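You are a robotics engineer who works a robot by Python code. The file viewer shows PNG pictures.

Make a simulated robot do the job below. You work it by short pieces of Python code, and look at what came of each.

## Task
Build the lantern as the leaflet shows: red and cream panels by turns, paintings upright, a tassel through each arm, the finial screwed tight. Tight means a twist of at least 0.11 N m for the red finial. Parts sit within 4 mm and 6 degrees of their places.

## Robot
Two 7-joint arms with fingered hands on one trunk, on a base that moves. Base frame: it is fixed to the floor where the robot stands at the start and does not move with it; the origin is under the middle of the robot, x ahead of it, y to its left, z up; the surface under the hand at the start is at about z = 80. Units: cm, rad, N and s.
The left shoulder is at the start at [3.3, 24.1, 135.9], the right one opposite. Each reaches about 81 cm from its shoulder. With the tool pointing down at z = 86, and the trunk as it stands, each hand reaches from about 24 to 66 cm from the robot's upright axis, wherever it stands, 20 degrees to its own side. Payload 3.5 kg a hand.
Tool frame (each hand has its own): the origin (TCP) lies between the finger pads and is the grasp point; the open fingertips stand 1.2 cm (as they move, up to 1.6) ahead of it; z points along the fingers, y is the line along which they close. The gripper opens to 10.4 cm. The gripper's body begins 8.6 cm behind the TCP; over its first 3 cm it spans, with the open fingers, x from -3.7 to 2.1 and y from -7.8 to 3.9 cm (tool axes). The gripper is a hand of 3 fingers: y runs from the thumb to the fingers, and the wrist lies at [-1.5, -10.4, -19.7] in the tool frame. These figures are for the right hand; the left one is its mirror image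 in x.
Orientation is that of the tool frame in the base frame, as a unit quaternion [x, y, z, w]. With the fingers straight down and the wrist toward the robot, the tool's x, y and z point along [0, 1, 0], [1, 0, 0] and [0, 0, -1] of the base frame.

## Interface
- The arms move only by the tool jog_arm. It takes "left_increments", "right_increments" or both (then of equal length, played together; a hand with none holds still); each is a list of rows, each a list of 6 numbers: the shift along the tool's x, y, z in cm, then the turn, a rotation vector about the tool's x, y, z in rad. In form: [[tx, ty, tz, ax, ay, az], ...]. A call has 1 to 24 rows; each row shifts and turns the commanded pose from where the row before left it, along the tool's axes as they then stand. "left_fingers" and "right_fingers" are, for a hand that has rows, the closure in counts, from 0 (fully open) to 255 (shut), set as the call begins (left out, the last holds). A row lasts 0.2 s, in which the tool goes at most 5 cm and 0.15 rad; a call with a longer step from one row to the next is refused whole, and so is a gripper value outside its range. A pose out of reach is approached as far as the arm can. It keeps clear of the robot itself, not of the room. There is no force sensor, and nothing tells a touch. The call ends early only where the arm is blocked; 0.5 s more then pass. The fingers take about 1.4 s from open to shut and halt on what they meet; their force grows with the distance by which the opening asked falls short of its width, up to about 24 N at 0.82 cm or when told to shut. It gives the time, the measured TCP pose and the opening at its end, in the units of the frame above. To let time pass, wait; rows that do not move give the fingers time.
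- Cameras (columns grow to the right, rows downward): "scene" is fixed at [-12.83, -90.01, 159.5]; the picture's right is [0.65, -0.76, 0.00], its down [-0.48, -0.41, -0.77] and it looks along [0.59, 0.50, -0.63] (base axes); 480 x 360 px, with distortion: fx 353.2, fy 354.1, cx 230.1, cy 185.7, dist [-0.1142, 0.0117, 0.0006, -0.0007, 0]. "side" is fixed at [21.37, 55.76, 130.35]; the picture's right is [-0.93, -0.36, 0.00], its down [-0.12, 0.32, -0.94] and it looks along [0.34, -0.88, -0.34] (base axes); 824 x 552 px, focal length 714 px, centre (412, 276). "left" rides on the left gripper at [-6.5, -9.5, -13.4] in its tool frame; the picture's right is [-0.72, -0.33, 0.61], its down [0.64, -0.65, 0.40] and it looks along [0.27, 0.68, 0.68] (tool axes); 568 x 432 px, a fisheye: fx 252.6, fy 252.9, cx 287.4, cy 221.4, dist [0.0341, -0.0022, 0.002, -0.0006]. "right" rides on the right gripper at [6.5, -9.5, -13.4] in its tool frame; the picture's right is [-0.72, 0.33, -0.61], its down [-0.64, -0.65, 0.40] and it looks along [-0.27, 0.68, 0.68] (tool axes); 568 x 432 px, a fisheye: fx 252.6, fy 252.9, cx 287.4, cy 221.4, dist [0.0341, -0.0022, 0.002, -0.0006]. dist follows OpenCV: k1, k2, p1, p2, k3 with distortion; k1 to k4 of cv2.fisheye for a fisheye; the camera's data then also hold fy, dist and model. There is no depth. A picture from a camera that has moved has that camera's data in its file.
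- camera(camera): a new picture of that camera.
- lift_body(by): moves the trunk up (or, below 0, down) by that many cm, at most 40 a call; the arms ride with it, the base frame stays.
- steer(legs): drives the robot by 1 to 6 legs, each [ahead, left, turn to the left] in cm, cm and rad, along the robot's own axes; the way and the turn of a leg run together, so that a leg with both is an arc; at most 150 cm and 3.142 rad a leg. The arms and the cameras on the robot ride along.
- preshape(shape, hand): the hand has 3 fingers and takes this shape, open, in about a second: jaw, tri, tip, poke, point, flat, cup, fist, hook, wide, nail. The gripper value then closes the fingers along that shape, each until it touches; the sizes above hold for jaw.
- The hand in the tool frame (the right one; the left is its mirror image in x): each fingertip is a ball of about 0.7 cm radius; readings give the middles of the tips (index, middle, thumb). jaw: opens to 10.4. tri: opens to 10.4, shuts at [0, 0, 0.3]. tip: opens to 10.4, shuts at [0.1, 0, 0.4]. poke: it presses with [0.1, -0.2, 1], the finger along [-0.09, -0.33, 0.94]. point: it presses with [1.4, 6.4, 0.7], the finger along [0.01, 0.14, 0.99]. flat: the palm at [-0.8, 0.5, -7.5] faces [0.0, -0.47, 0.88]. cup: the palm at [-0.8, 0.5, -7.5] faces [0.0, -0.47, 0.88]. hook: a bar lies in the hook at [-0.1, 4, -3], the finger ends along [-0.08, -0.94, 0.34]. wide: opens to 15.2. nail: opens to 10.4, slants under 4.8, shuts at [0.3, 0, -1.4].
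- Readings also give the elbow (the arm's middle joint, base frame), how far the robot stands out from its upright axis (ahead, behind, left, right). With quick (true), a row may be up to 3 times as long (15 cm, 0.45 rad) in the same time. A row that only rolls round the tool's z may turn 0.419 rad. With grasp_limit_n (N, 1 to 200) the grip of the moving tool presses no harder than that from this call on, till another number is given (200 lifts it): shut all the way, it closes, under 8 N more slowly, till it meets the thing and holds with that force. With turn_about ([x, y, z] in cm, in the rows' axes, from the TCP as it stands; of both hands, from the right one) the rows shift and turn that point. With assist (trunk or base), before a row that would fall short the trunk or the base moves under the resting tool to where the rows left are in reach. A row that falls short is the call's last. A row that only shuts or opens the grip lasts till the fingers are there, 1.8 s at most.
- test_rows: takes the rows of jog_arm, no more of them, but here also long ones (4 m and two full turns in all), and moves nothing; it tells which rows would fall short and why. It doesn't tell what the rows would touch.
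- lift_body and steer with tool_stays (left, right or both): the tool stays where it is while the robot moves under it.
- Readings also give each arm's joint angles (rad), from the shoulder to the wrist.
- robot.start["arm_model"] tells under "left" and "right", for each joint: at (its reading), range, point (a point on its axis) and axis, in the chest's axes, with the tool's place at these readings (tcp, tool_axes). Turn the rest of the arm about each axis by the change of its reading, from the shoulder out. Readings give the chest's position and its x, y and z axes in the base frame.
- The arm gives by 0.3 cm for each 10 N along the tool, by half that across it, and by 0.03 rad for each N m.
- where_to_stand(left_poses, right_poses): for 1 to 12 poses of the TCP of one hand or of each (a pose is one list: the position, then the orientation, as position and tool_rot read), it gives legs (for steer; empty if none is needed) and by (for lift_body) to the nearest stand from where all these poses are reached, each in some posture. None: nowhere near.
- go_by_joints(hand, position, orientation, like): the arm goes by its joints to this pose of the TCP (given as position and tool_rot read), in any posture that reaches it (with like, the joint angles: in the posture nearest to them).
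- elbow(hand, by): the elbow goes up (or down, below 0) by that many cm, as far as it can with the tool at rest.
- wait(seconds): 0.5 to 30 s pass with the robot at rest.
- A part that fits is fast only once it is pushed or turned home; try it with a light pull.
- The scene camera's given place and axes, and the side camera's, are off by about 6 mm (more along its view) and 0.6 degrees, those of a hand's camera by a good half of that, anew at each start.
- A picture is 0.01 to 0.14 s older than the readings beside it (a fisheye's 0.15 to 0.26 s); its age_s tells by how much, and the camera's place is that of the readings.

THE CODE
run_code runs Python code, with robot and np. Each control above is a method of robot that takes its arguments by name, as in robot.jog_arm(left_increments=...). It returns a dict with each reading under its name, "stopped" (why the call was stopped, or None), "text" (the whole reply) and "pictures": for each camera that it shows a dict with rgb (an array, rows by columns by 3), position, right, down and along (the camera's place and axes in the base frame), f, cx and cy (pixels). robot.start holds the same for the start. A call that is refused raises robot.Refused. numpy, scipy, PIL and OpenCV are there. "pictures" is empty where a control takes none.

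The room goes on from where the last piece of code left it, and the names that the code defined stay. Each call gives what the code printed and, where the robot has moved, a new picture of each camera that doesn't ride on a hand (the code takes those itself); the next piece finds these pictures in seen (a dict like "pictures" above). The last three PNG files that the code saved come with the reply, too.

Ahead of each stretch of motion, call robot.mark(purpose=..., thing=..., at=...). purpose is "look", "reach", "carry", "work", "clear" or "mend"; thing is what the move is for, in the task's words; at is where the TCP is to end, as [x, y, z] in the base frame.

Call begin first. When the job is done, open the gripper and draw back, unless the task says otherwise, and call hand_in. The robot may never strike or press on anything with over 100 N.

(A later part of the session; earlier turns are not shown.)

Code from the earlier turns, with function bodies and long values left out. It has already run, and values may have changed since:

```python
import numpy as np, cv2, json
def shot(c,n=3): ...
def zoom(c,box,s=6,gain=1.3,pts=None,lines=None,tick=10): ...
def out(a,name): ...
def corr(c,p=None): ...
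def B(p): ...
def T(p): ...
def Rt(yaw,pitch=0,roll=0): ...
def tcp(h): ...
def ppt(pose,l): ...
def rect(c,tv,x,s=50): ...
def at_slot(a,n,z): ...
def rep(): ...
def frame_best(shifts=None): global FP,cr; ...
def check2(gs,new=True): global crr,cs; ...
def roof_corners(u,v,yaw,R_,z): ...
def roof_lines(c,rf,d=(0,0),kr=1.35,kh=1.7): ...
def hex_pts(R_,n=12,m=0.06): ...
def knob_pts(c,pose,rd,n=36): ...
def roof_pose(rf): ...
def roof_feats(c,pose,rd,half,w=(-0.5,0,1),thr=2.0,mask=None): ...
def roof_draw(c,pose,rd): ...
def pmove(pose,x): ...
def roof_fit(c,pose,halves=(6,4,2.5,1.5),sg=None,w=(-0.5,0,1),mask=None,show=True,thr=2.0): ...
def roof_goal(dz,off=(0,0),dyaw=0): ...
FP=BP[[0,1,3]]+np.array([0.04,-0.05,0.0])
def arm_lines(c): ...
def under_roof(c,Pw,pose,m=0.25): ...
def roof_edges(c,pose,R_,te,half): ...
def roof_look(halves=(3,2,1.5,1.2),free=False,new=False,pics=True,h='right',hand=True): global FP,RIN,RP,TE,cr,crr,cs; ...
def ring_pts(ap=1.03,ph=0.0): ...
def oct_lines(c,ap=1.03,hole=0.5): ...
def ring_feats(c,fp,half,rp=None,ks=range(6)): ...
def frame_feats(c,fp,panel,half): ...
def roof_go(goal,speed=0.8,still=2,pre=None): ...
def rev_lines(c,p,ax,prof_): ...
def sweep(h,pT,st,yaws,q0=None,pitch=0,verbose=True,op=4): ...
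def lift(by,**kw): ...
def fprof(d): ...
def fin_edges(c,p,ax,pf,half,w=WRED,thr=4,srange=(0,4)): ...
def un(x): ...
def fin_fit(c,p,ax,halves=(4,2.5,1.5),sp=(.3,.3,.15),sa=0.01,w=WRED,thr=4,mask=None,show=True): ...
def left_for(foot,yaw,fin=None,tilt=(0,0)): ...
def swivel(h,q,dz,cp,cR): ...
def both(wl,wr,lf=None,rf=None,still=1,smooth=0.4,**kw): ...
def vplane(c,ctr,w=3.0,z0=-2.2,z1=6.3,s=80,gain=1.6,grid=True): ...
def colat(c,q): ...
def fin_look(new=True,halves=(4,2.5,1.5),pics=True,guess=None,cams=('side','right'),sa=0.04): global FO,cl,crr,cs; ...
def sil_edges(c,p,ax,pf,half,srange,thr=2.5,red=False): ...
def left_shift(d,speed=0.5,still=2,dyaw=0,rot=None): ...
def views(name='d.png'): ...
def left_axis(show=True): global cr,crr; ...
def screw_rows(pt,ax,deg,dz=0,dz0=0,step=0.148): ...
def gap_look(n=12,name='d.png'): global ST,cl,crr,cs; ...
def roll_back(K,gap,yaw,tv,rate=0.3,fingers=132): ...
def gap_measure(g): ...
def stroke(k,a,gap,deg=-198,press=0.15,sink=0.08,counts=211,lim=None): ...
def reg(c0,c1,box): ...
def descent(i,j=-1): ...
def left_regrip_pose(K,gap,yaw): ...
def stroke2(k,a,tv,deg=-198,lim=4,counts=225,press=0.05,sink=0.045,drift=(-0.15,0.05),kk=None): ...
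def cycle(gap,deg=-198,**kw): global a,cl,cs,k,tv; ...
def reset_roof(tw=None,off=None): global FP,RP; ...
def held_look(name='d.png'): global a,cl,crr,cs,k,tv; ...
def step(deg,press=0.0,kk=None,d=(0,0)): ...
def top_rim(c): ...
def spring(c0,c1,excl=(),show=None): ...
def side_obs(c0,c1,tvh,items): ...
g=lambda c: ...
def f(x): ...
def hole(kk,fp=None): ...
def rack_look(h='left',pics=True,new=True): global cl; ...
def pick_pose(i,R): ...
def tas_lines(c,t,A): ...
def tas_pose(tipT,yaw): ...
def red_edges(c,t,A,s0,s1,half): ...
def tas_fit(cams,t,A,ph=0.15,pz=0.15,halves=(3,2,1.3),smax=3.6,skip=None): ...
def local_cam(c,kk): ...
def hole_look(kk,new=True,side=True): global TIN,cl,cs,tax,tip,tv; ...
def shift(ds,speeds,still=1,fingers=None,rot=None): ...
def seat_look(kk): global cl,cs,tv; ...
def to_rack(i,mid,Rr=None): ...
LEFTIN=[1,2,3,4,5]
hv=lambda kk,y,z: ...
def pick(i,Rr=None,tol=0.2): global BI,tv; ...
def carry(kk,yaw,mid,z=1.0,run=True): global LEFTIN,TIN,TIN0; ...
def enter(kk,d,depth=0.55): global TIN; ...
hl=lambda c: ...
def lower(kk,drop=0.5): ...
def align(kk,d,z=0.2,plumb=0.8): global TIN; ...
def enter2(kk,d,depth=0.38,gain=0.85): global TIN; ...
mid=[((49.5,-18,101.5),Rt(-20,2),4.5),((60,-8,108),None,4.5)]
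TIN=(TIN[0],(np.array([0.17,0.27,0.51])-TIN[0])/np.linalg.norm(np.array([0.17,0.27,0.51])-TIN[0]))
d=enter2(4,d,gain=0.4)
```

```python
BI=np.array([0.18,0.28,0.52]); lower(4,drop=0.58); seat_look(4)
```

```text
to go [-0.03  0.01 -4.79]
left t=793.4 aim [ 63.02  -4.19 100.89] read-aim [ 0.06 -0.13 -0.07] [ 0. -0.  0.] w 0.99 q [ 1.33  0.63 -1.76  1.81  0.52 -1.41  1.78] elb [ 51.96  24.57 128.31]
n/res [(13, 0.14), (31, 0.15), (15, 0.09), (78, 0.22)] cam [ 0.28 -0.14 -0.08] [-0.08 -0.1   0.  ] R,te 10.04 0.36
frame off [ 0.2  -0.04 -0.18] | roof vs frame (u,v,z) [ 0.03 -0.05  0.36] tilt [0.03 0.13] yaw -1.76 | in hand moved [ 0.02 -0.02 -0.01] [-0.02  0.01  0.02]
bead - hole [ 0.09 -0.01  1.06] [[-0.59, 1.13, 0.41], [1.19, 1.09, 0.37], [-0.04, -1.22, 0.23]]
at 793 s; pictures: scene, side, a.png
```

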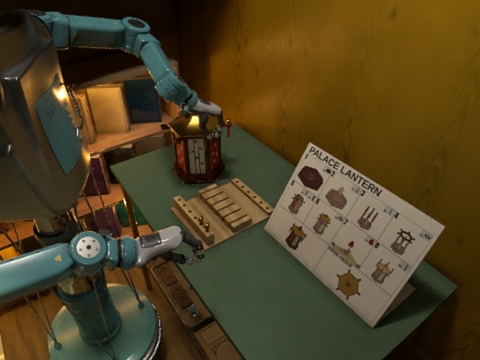

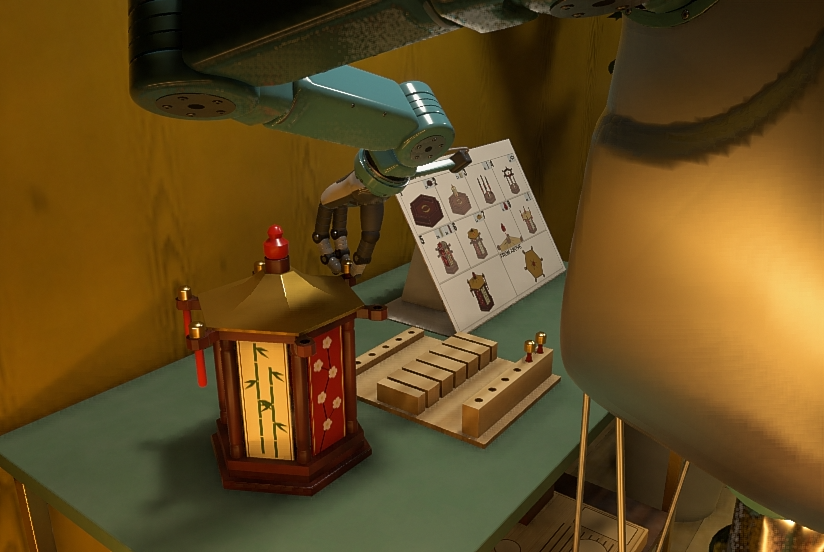

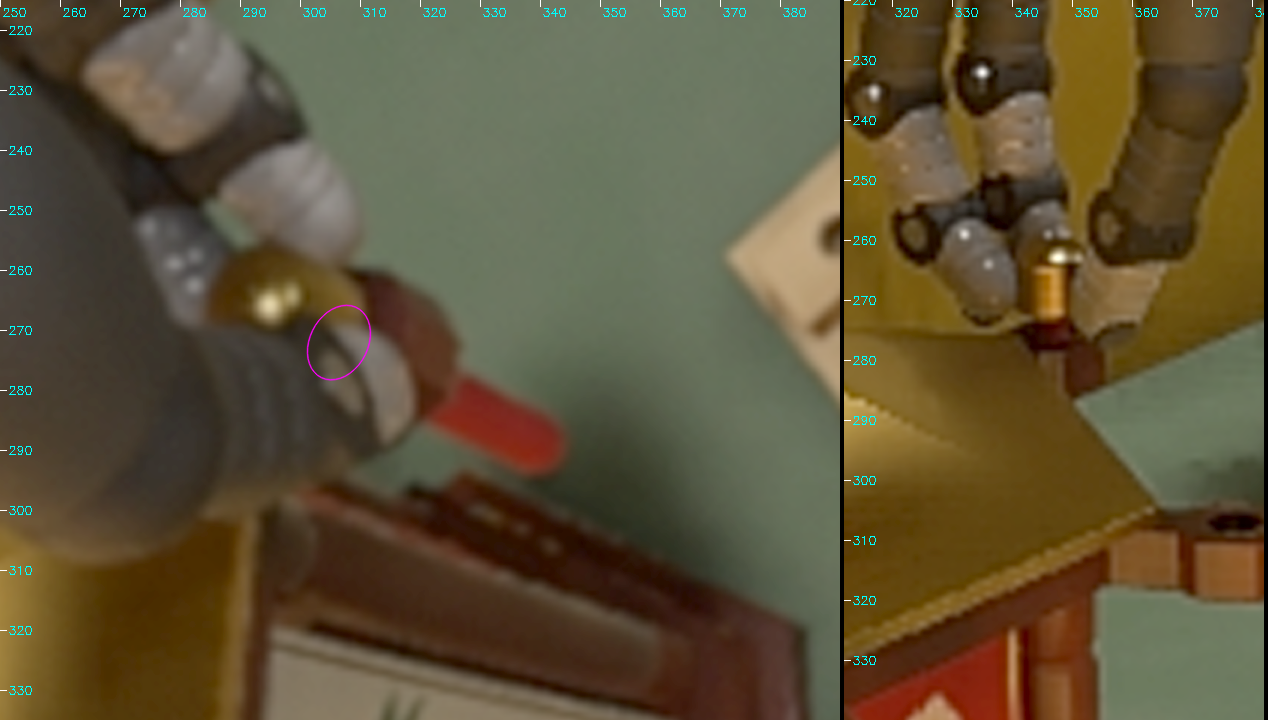

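```python
to_rack(4,[((58,-11,105),Rt(-12,3),4.5)])
print(LEFTIN); tv=rack_look(); cs=corr(shot('side',2)); out(zoom(cs,(160,210,400,400),4,1.5),'a.png')
```

```text
left t=794.7 width 2.32 [[-0.59, 1.91, 0.48], [1.06, 1.84, 0.35], [0.15, -2.04, 0.31]]
left t=797.8 aim [ 46.19 -23.23  90.37] read-aim [-0.02 -0.02  0.2 ] [-0.03  0.18 -0.15] w 3.03 q [ 1.11 -0.01 -1.87  1.37  0.4  -1.28  1.79] elb [ 45.02   7.46 121.03]
[4, 5]
n [27, 38] res 0.16 vision-reading [-0.14 -0.09 -0.15] [-0.23  0.15 -0.19] bead in tool [0.4  0.09 3.61]
at 798 s; pictures: scene, side, c.png, a.png
```

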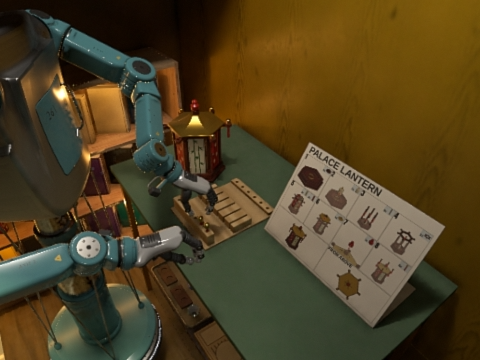

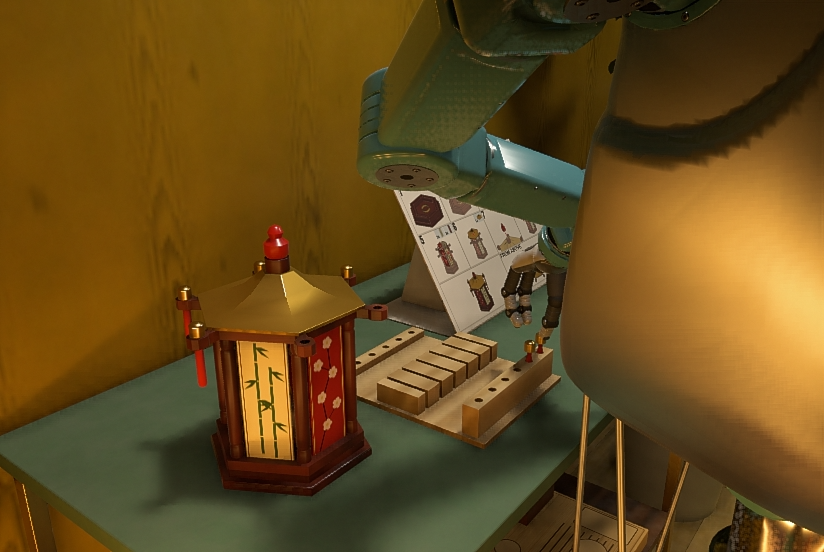

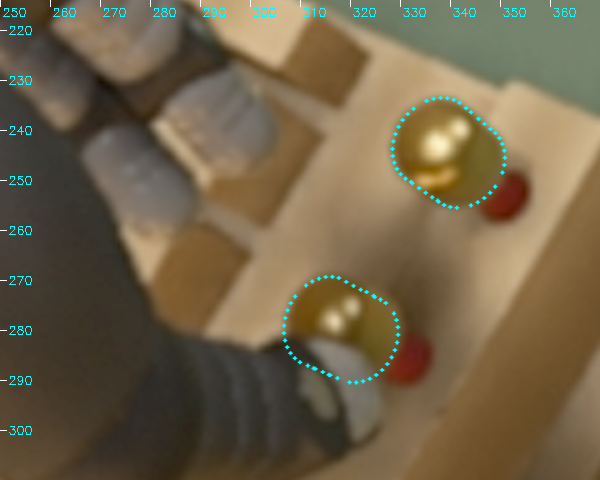

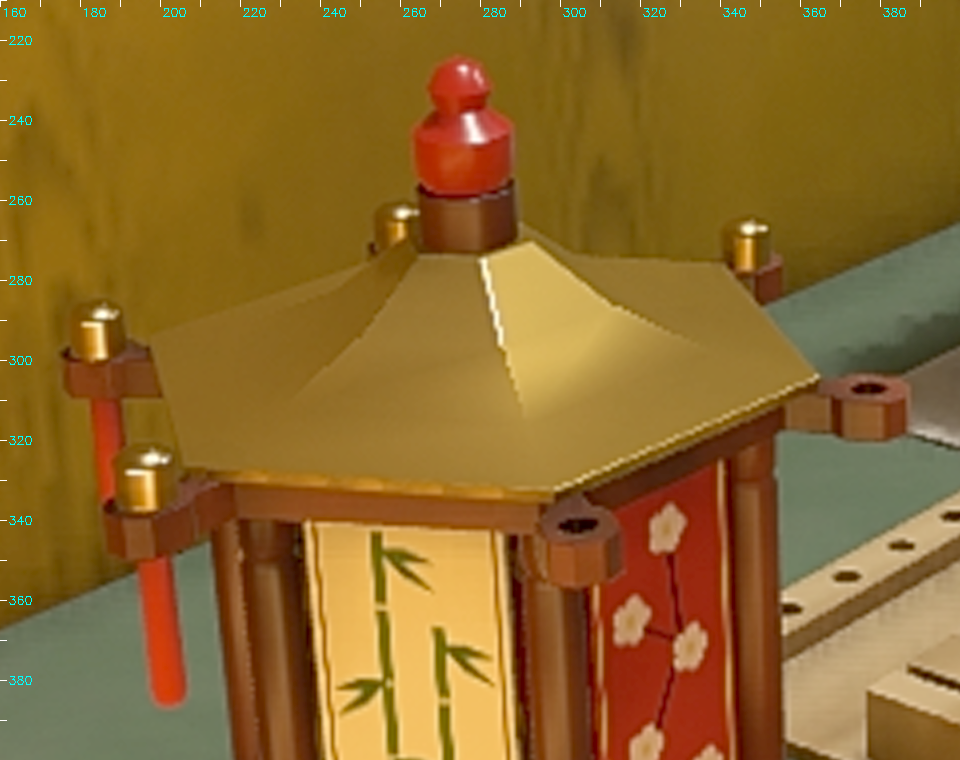

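```python
GP=np.array([0.21,0.14,0.56]); pick(4)
```

```text
left t=799.2 aim [ 46.14 -23.21  87.37] read-aim [0.08 0.13 0.15] [ 0.1  -0.15  0.21] w 3.03 q [ 1.03 -0.03 -1.85  1.26  0.33 -1.23  1.77] elb [ 43.52   7.41 118.77]
n [40, 44] res 0.18 vision-reading [-0.18 -0.04  0.01] [-0.08 -0.05 -0.09] bead in tool [0.17 0.26 0.72]
left t=800.8 width 1.0 [[-0.63, 1.2, 0.4], [1.1, 1.18, 0.46], [0.04, -1.22, 0.33]]
n [21, 47] res 0.15 vision-reading [-0.11 -0.08 -0.14] [-0.31 -0.01  0.07] bead in tool [0.17 0.19 0.57]
at 801 s; pictures: scene, side, a.png
```

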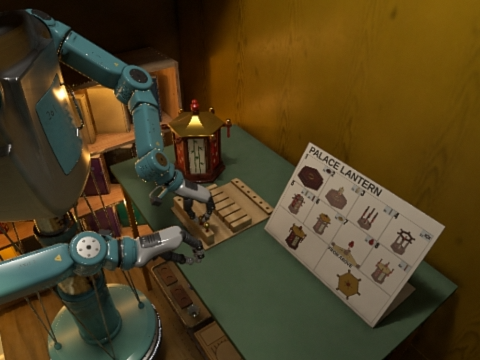

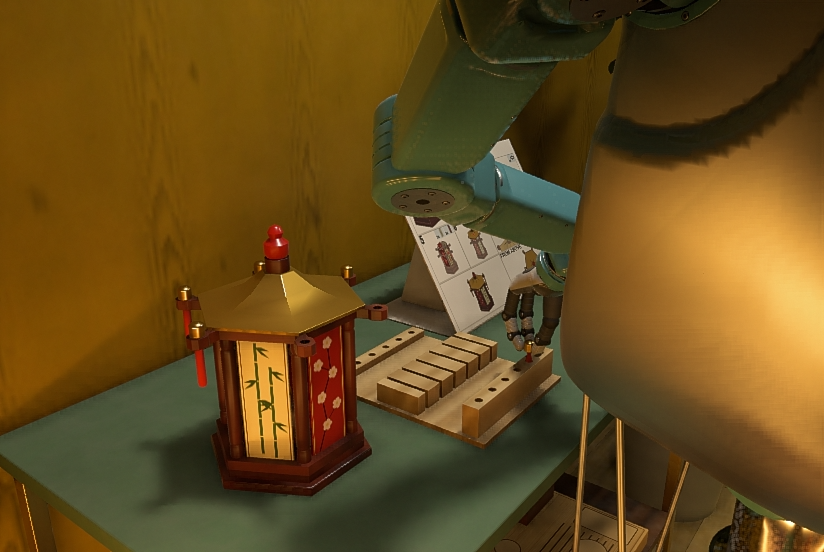

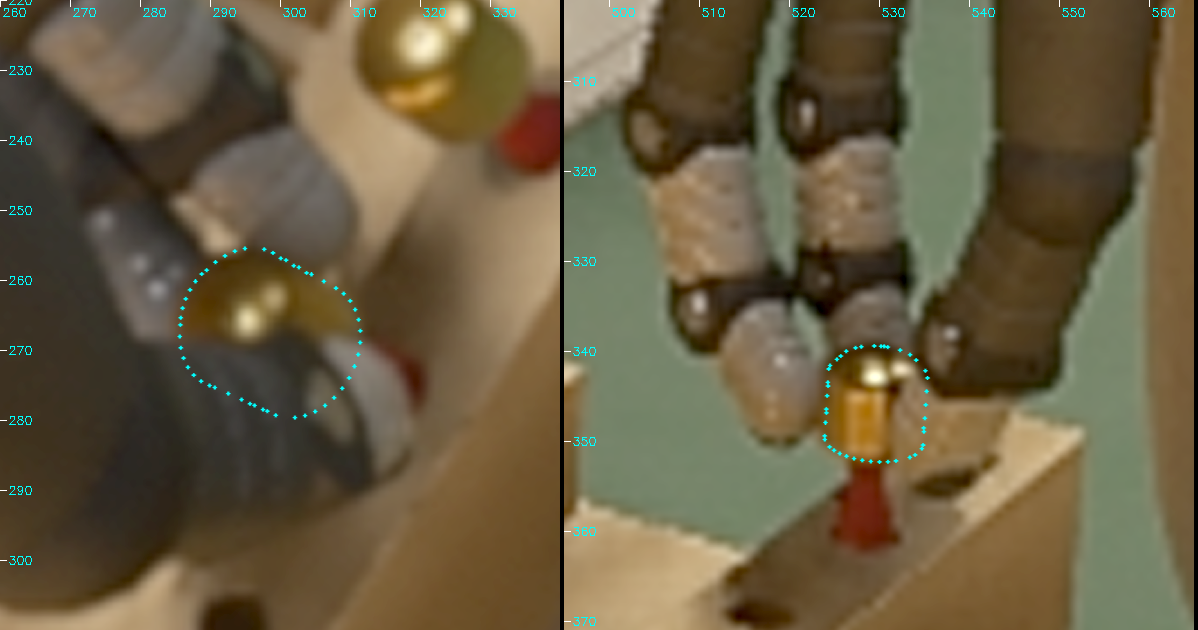

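```python
mid=[((47.5,-19,102),Rt(-18,2),4.5),((50,-3,108),Rt(8,2),4.5,0.14),((52.5,9,108.8),None,4.5,0.14)]
b0=BI.copy(); carry(2,35,mid,z=0.95,run=False)
carry(2,35,mid,z=0.95); bb=b0+[0,0.06,0]; TIN=(TIN[0],(bb-TIN[0])/np.linalg.norm(bb-TIN[0])); d=hole_look(2)
```

```text
rows 19 tip clearance [2.1 2.2 2.  1.5 0.9 0.7]
0 [ 46.11 -23.15  87.54] e0.00 [ 1.02 -0.03 -1.86  1.26  0.32 -1.23  1.78] elb z 118.6 tassels (-1.5, 7)
2 [ 46.11 -23.15  89.01] e0.00 [ 1.05 -0.02 -1.84  1.31  0.34 -1.27  1.77] elb z 119.2 tassels (-0.0, 8)
4 [ 46.11 -23.15  91.84] e0.00 [ 1.1   0.01 -1.81  1.41  0.38 -1.34  1.76] elb z 120.5 tassels (2.8, 12)
6 [ 46.56 -21.79  97.29] e0.00 [ 1.18  0.08 -1.75  1.6   0.45 -1.49  1.76] elb z 122.9 tassels (8.2, 12)
8 [ 47.95 -15.99 103.02] e0.00 [ 1.25  0.23 -1.66  1.87  0.54 -1.73  1.86] elb z 125.0 tassels (14.0, 12)
10 [ 49.25  -7.82 106.19] e0.00 [ 1.25  0.42 -1.59  2.12  0.61 -1.95  2.03] elb z 125.7 arms (9.3, 8)
12 [ 50.61  -0.09 108.17] e0.01 [ 1.4   0.59 -1.68  2.28  0.81 -2.01  2.32] elb z 130.0 arms (7.8, 8)
14 [ 52.09   6.92 108.62] e0.01 [ 1.5   0.76 -1.78  2.35  0.94 -2.01  2.53] elb z 132.6 lantern (7.7, 7)
16 [ 53.52  12.15 107.97] e0.00 [ 1.49  0.94 -1.81  2.39  0.88 -1.96  2.5 ] elb z 132.9 lantern (7.2, 7)
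18 [ 53.77  12.9  107.13] e0.00 [ 1.48  0.97 -1.83  2.39  0.85 -1.94  2.49] elb z 132.7 lantern (6.4, 7)
rows 19 tip clearance [2.1 2.2 2.  1.5 0.9 0.7]
left t=805.0 aim [ 53.77  12.9  107.13] read-aim [0.06 0.07 0.01] [-0.    0.13 -0.06] w 0.92 q [ 1.7   0.93 -2.06  2.39  0.92 -1.83  2.57] elb [ 50.84  33.14 136.18]
n/res [(61, 0.43), (25, 0.17), (76, 0.23), (66, 0.16)] cam [-0.02  0.1  -0.12] [ 0.38 -0.05 -0.13] R,te 10.04 0.36
frame off [ 0.18  0.   -0.11] | roof vs frame (u,v,z) [-0.    0.    0.44] tilt [0.39 0.32] yaw -1.46 | in hand moved [-0.05  0.1   0.08] [-0.19  0.36  0.38]
  ring n 21 px [-0.07 -0.01]
  tassel n/res [(45, 0.08), (74, 0.22)] moved [-0.04 -0.15 -0.07 -0.    0.04] sd [0.02 0.03 0.03] tilt [-0.36  1.4 ]
tip - hole [ 0.2  -0.15  1.07] | vision-reading [ 0.09 -0.07  0.08]
at 805 s; pictures: scene, side, a.png
```

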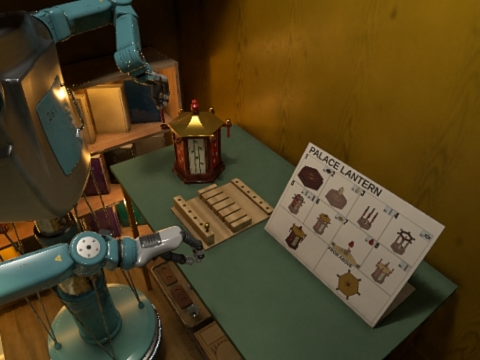

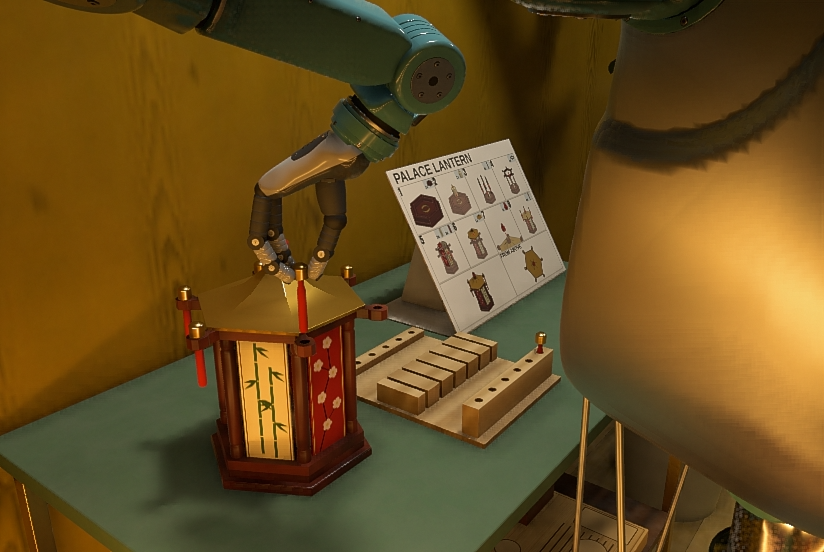

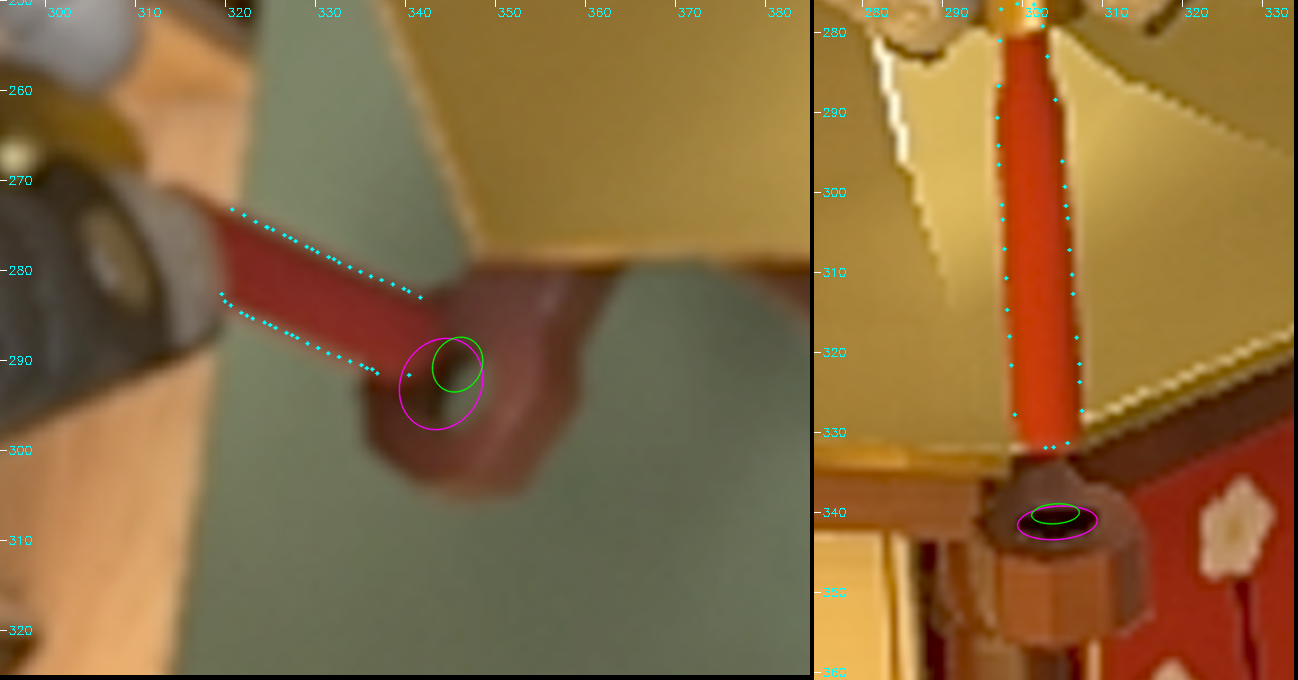

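```python
d=align(2,d,z=0.3,plumb=0.0)
```

```text
left t=806.1 aim [ 53.71  13.05 106.45] read-aim [-0.12  0.03  0.15] [-0.2   0.63  0.3 ] w 0.92 q [ 1.68  0.93 -2.07  2.39  0.9  -1.83  2.58] elb [ 50.79  33.33 135.47]
n/res [(59, 0.62), (27, 0.15), (74, 0.29), (62, 0.15)] cam [ 0.14  0.07 -0.14] [ 0.29 -0.03 -0.  ] R,te 10.04 0.36
frame off [ 0.15 -0.02 -0.28] | roof vs frame (u,v,z) [0.03 0.04 0.45] tilt [0.37 0.39] yaw -1.31 | in hand moved [0.   0.01 0.01] [-0.07 -0.02 -0.02]
  ring n 22 px [-0.14  0.12]
  tassel n/res [(41, 0.1), (68, 0.26)] moved [ 0.05 -0.04 -0.02 -0.05 -0.11] sd [0.02 0.02 0.04] tilt [-0.77  1.2 ]
tip - hole [-0.02 -0.07  0.26] | vision-reading [ 0.07 -0.06 -0.09]
at 806 s; pictures: scene, side, a.png, b.png
```

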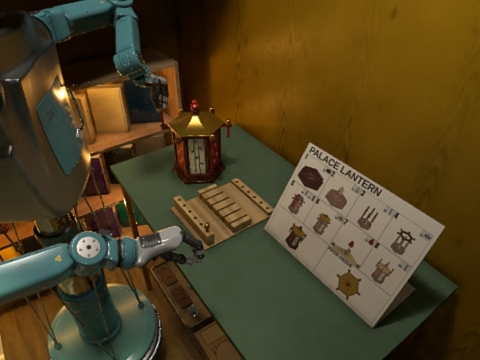

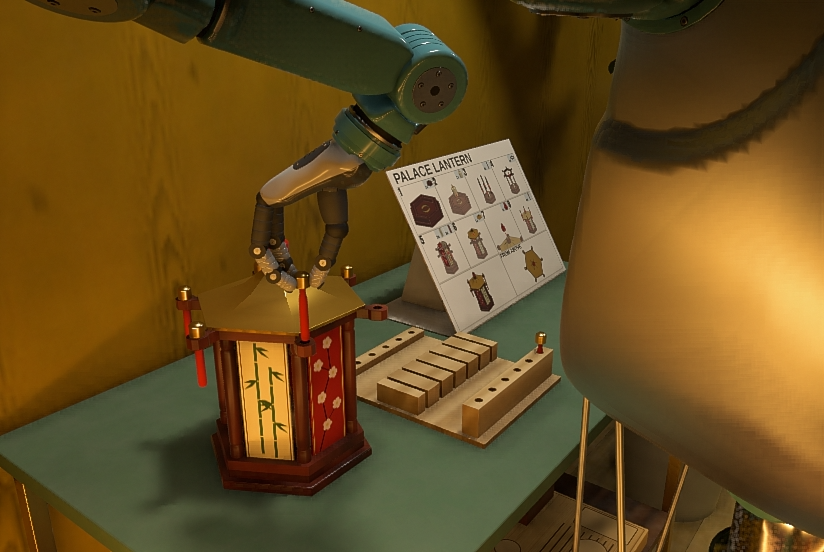

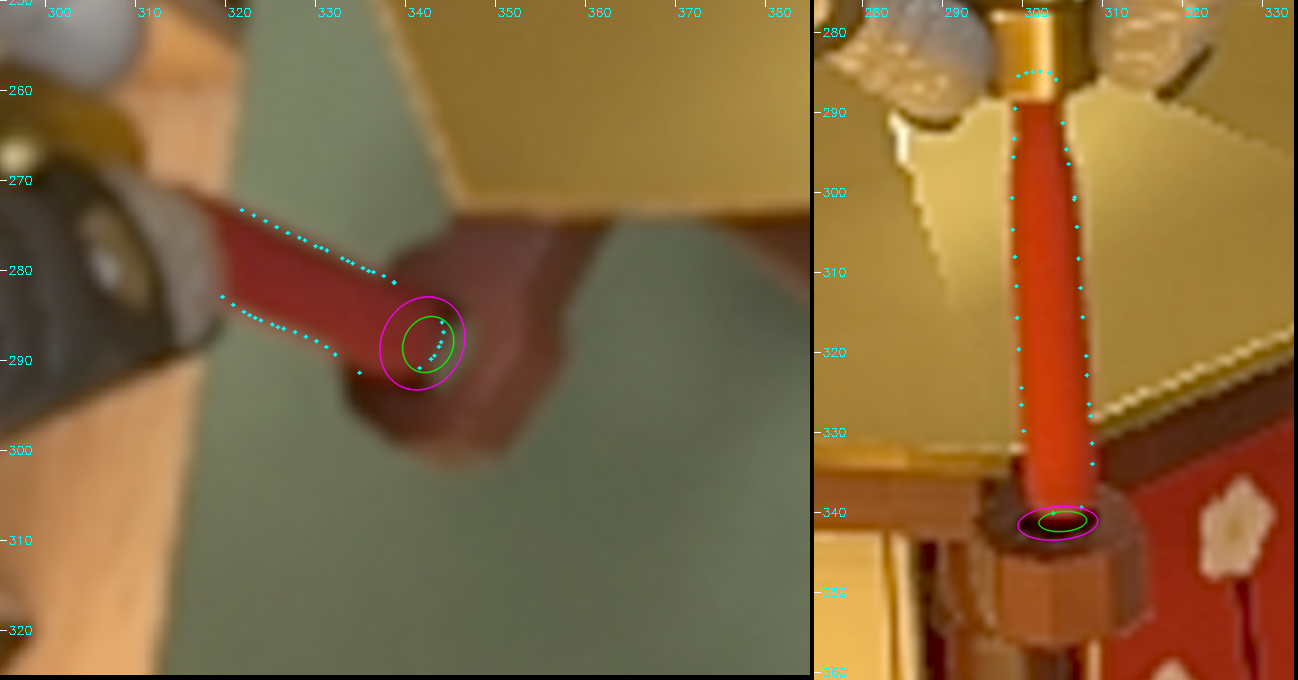

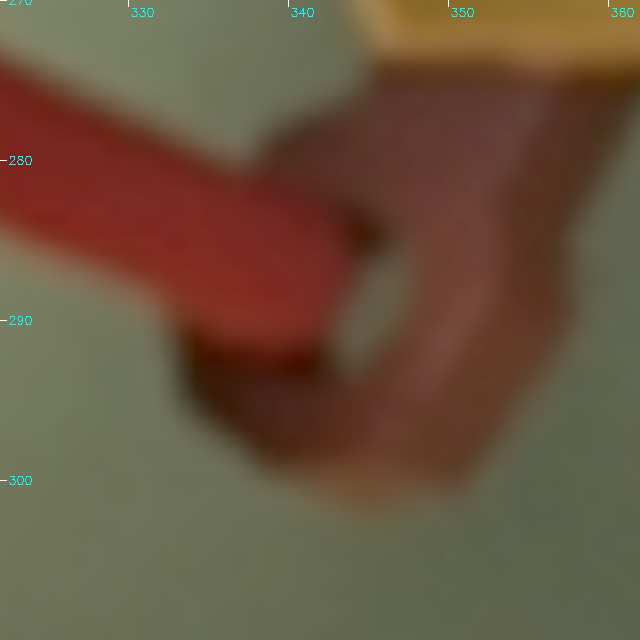

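```python
d=enter2(2,d,gain=0.6)
```

```text
left t=807.4 aim [ 53.6   13.13 105.96] read-aim [ 0.24 -0.14  0.05] [-0. -0.  0.] w 0.87 q [ 1.67  0.93 -2.08  2.38  0.88 -1.82  2.58] elb [ 50.59  33.05 135.47]
n/res [(56, 0.53), (17, 0.21), (77, 0.29), (63, 0.13)] cam [ 0.08  0.18 -0.02] [ 0.29 -0.01 -0.11] R,te 10.04 0.36
frame off [ 0.17 -0.06 -0.24] | roof vs frame (u,v,z) [0.03 0.06 0.44] tilt [0.4  0.38] yaw -1.34 | in hand moved [ 0.01 -0.01 -0.01] [0.01 0.03 0.01]
  ring n 18 px [-0.14  0.15]
  tassel n/res [(31, 0.13), (57, 0.29)] moved [ 0.03  0.08 -0.04 -0.01  0.1 ] sd [0.03 0.04 0.14] tilt [-1.55  0.45]
tip - hole [ 0.12  0.09 -0.3 ] | vision-reading [-0.08  0.08 -0.16]
hand sank 0.67 bead slid px [-0.15  0.38] [[-0.6, 1.0, 0.45], [1.16, 1.07, 0.39], [0.01, -1.28, 0.3]]
at 807 s; pictures: scene, side, a.png, b.png
```

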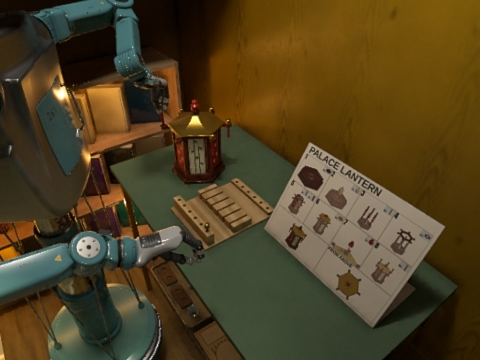

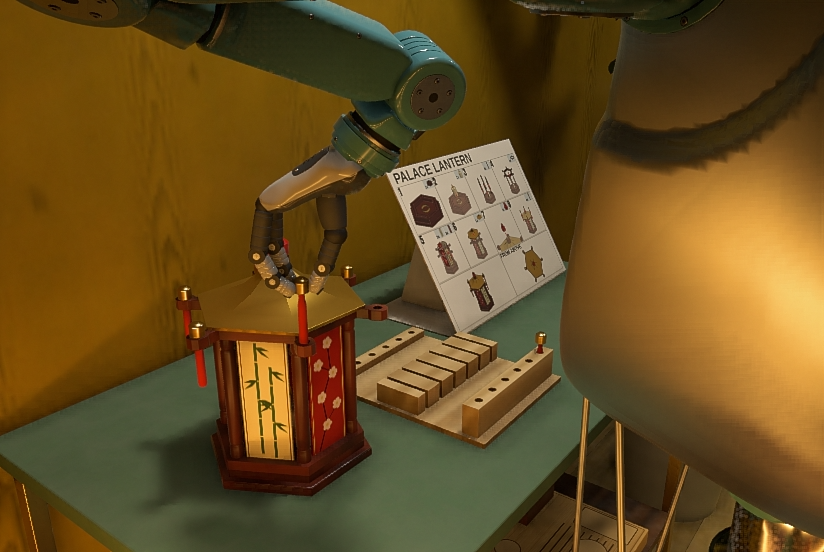

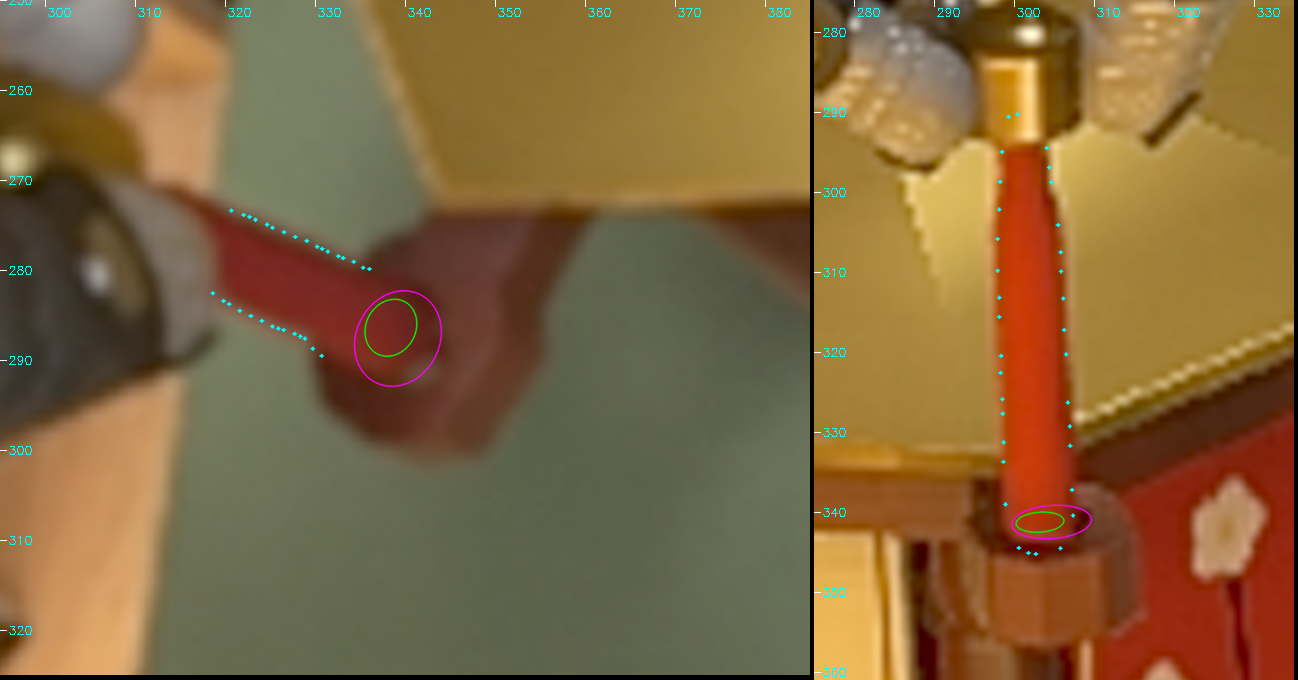

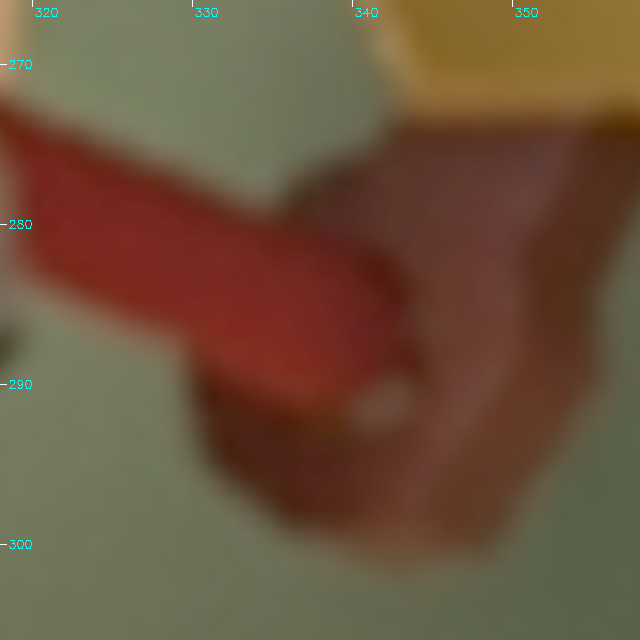

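```python
BI=np.array([0.17,0.2,0.55])
b=T(ppt(tv,BI)[0]); dd=hole(2,FP)+[0,0,0.6+0.7]-b; print(dd)
shift([[-0.06,-0.07,-0.6],dd*[1,1,0.75],dd],[0.3,1.0,0.6],still=1); seat_look(2)
```

```text
[-0.03 -0.18 -4.79]
left t=809.5 aim [ 53.81  12.81 101.22] read-aim [-0.12  0.19 -0.08] [-0. -0.  0.] w 0.99 q [ 1.54  0.87 -2.14  2.29  0.76 -1.75  2.63] elb [ 51.04  31.75 133.12]
n/res [(45, 0.46), (16, 0.15), (63, 0.23), (60, 0.24)] cam [ 0.22  0.18 -0.03] [0.38 0.03 0.15] R,te 10.04 0.36
frame off [ 0.19 -0.07 -0.37] | roof vs frame (u,v,z) [0.02 0.05 0.43] tilt [0.42 0.41] yaw -1.37 | in hand moved [ 0.02 -0.02 -0.01] [-0.03  0.02 -0.17]
bead - hole [-0.   -0.06  1.34] [[-0.6, 1.0, 0.45], [1.06, 1.07, 0.37], [-0.11, -1.28, 0.3]]
at 810 s; pictures: scene, side, a.png
```

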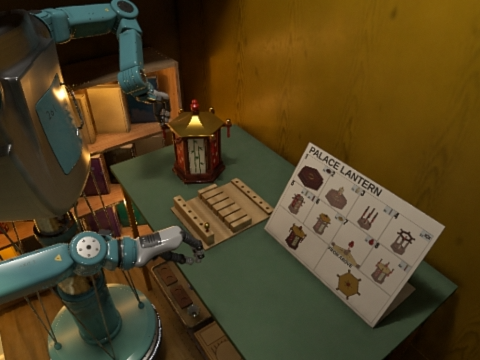

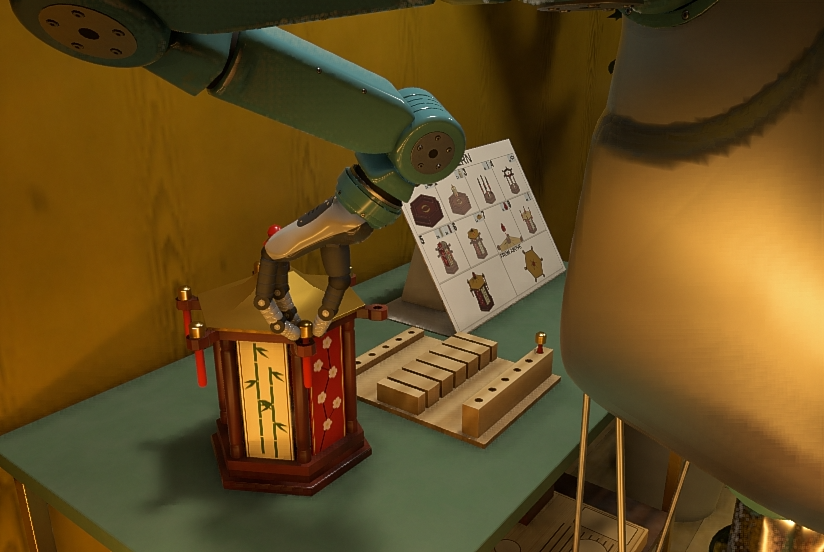

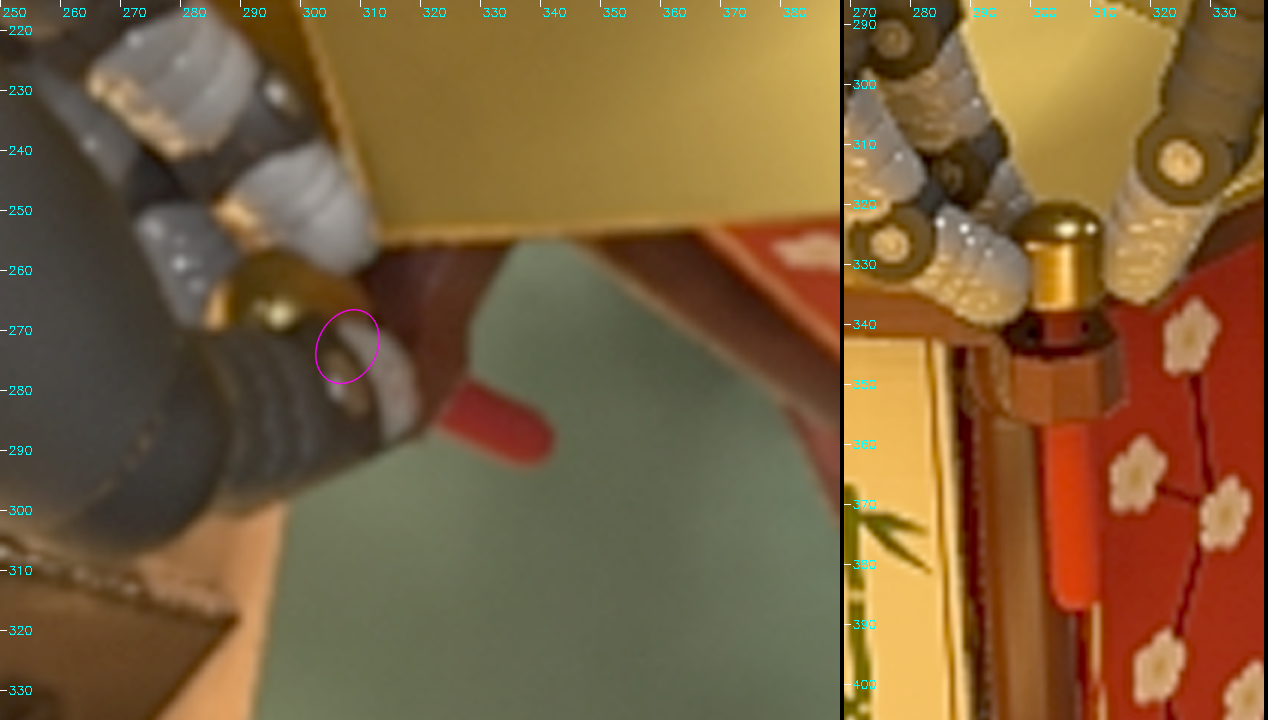

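```python
to_rack(5,[((50.5,3,106),Rt(15,2),4.5,0.14),((48,-14,103),Rt(-12,2),4.8,0.14)])
print(LEFTIN); tv=rack_look(); cs=corr(shot('side',2)); out(zoom(cs,(160,210,400,400),4,1.5),'a.png')
```

```text
left t=810.8 width 2.5 [[-0.72, 1.89, 0.42], [1.09, 1.89, 0.43], [-0.05, -2.0, 0.34]]
left t=814.6 aim [ 46.13 -26.65  90.37] read-aim [0.11 0.19 0.19] [-0.05  0.02  0.47] w 3.21 q [ 1.11 -0.12 -1.86  1.19  0.44 -1.23  1.74] elb [ 42.86   4.65 120.8 ]
[5]
n [26] res 0.22 vision-reading [-0.11 -0.15  0.03] [-0.2   0.04 -0.08] bead in tool [0.19 0.04 3.78]
at 815 s; pictures: scene, side, c.png, a.png
```

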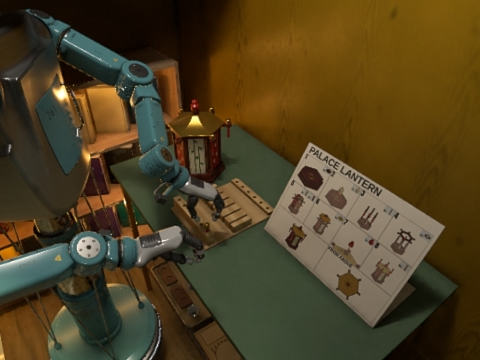

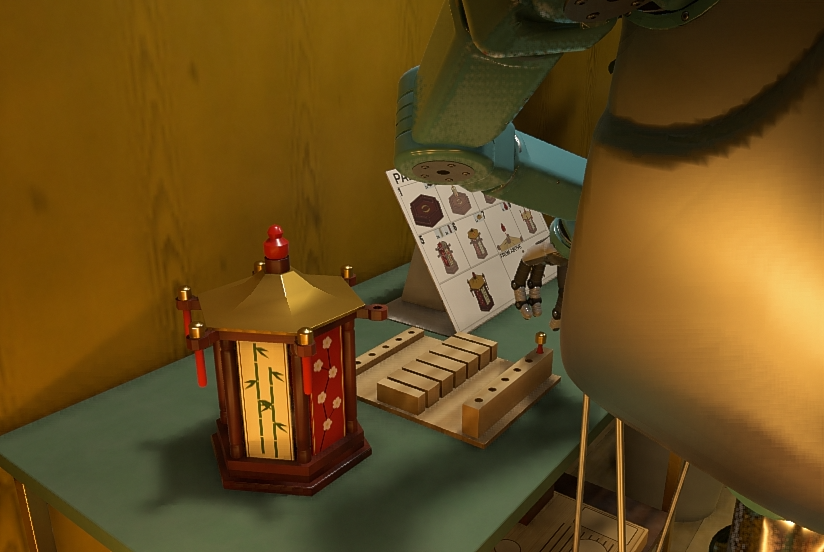

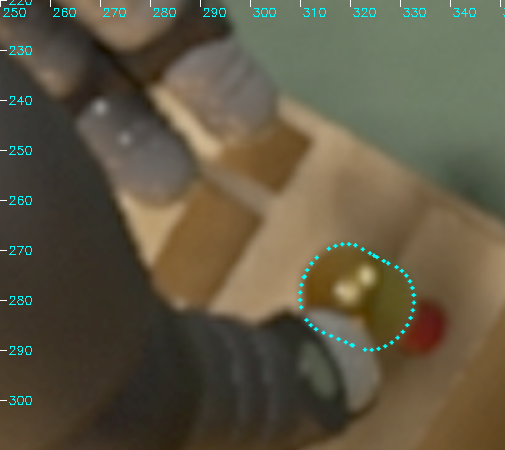

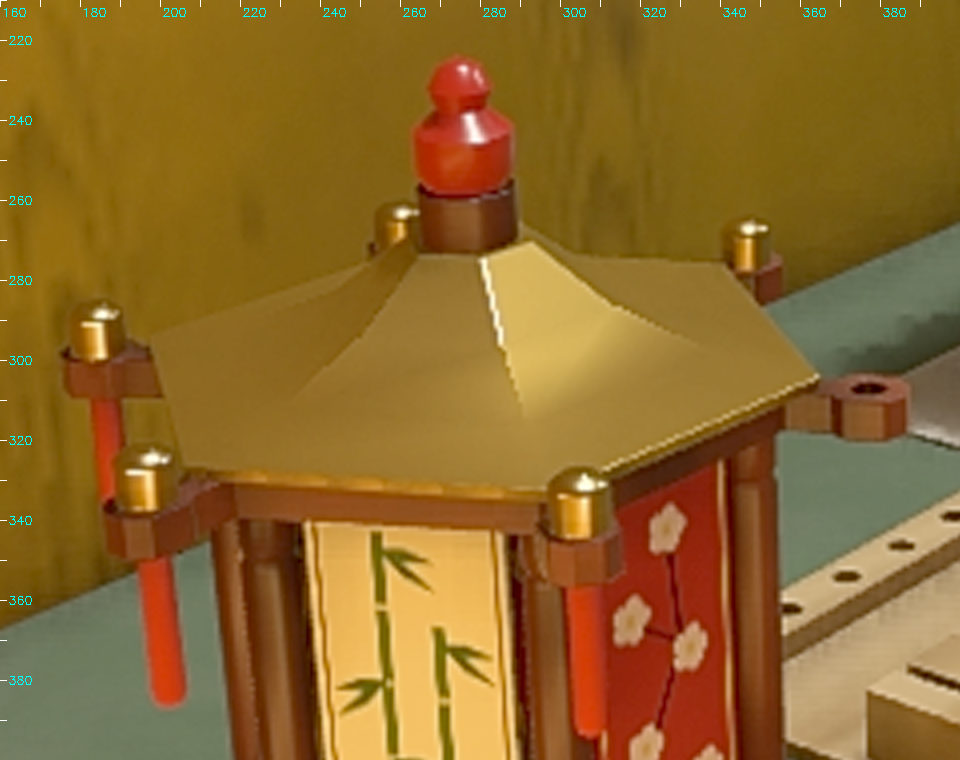

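```python
pick(5); print(BI)
```

```text
left t=815.8 aim [ 46.13 -26.65  87.37] read-aim [ 0.16 -0.07  0.02] [ 0.13  0.17 -0.04] w 3.21 q [ 0.96 -0.14 -1.74  1.05  0.29 -1.18  1.64] elb [ 40.26   4.99 117.71]
n [42] res 0.21 vision-reading [-0.1   0.01 -0.09] [-0.08  0.07 -0.32] bead in tool [0.24 0.06 0.49]
left t=817.4 width 1.01 [[-0.61, 0.91, 0.4], [1.07, 0.98, 0.46], [0.02, -1.44, 0.29]]
n [20] res 0.48 vision-reading [ 0.08 -0.17 -0.15] [-0.17  0.   -0.25] bead in tool [ 0.22 -0.03  0.35]
[ 0.22 -0.03  0.35]
at 817 s; pictures: scene, side, a.png
```

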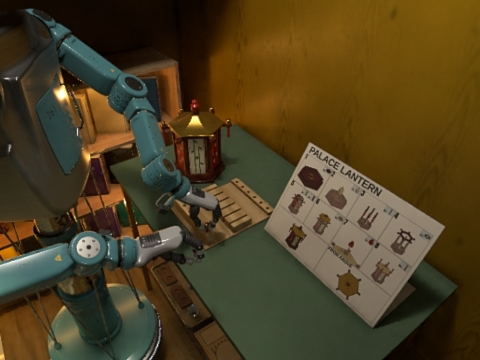

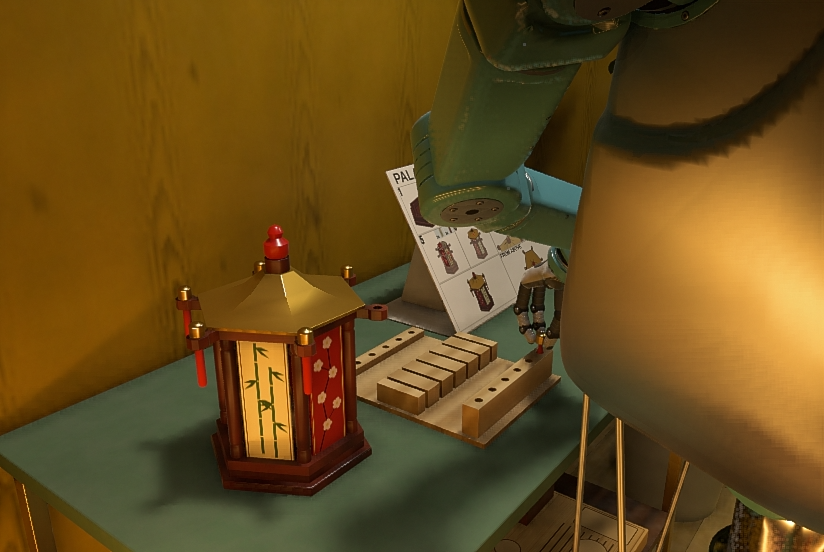

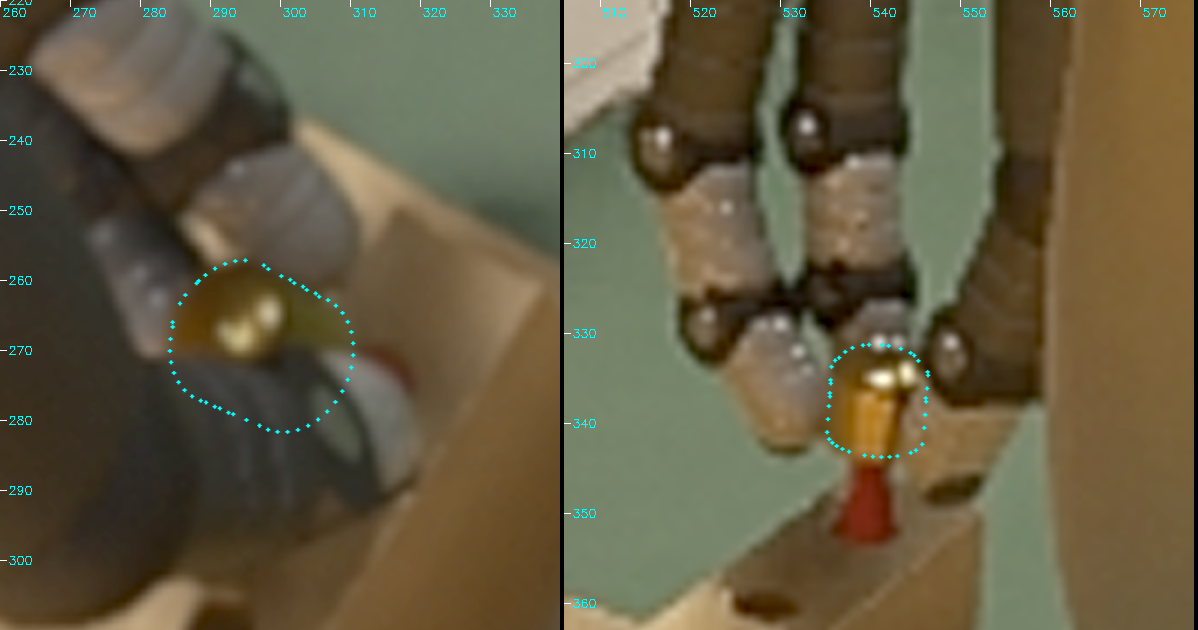

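```python
BI=np.array([0.23,0.04,0.45]); e=tcp('left'); tv=(e[0]+B([-0.05,-0.04,-0.1]),tv[1])
mid=[((47.5,-22,102),Rt(-28,2),4.5),((51.5,-4,108.3),None,4.5)]
carry(3,-42,mid,z=0.95,run=False)
carry(3,-42,mid,z=0.95); d=hole_look(3)
```

```text
rows 17 tip clearance [1.5 0.9 0.7]
0 [ 46.15 -26.6   87.37] e0.00 [ 0.96 -0.14 -1.74  1.06  0.29 -1.18  1.64] elb z 117.6 tassels (-1.0, 7)
2 [ 46.15 -26.6   88.79] e0.00 [ 0.98 -0.12 -1.73  1.12  0.3  -1.22  1.64] elb z 118.1 tassels (-0.3, 8)
4 [ 46.15 -26.6   91.55] e0.00 [ 1.02 -0.09 -1.7   1.22  0.33 -1.29  1.62] elb z 119.1 tassels (2.5, 8)
6 [ 46.53 -25.32  96.74] e0.00 [ 1.11 -0.   -1.65  1.44  0.39 -1.42  1.6 ] elb z 121.1 tassels (7.7, 7)
8 [ 47.98 -19.79 102.54] e0.00 [ 1.2   0.23 -1.6   1.8   0.47 -1.52  1.55] elb z 123.8 tassels (13.5, 12)
10 [ 49.76 -11.83 105.56] e0.00 [ 1.25  0.54 -1.58  2.11  0.53 -1.46  1.44] elb z 126.2 lantern (12.7, 8)
12 [ 51.57  -4.14 107.89] e0.00 [ 1.29  0.87 -1.56  2.31  0.62 -1.3   1.28] elb z 129.1 lantern (8.7, 8)
14 [ 53.11   0.86 107.76] e0.00 [ 1.29  1.07 -1.57  2.36  0.64 -1.16  1.18] elb z 130.5 lantern (7.0, 8)
16 [ 53.35   1.59 107.02] e0.00 [ 1.27  1.1  -1.58  2.35  0.62 -1.13  1.17] elb z 130.4 lantern (6.3, 8)
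rows 17 tip clearance [1.5 0.9 0.7]
left t=821.2 aim [ 53.35   1.59 107.02] read-aim [-0.14  0.03  0.2 ] [0.03 0.13 0.39] w 0.93 q [ 1.05  1.09 -1.32  2.36  0.63 -1.2   1.08] elb [ 46.9   38.06 128.01]
n/res [(40, 0.29), (17, 0.2), (33, 0.22), (71, 0.18)] cam [-0.02 -0.04  0.05] [0.1  0.22 0.24] R,te 10.04 0.36
frame off [ 0.22 -0.07 -0.49] | roof vs frame (u,v,z) [ 0.02 -0.06  0.34] tilt [-0.11  0.06] yaw -1.16 | in hand moved [ 0.03 -0.12 -0.08] [ 0.35 -0.52  0.1 ]
  ring n 18 px [-0.15  0.05]
  tassel n/res [(44, 0.5), (66, 0.15)] moved [-0.01 -0.07  0.19 -0.06 -0.06] sd [0.03 0.03 0.04] tilt [ 1.76 -0.02]
tip - hole [-0.02 -0.12  1.09] | vision-reading [ 0.15 -0.07 -0.  ]
at 821 s; pictures: scene, side, a.png
```

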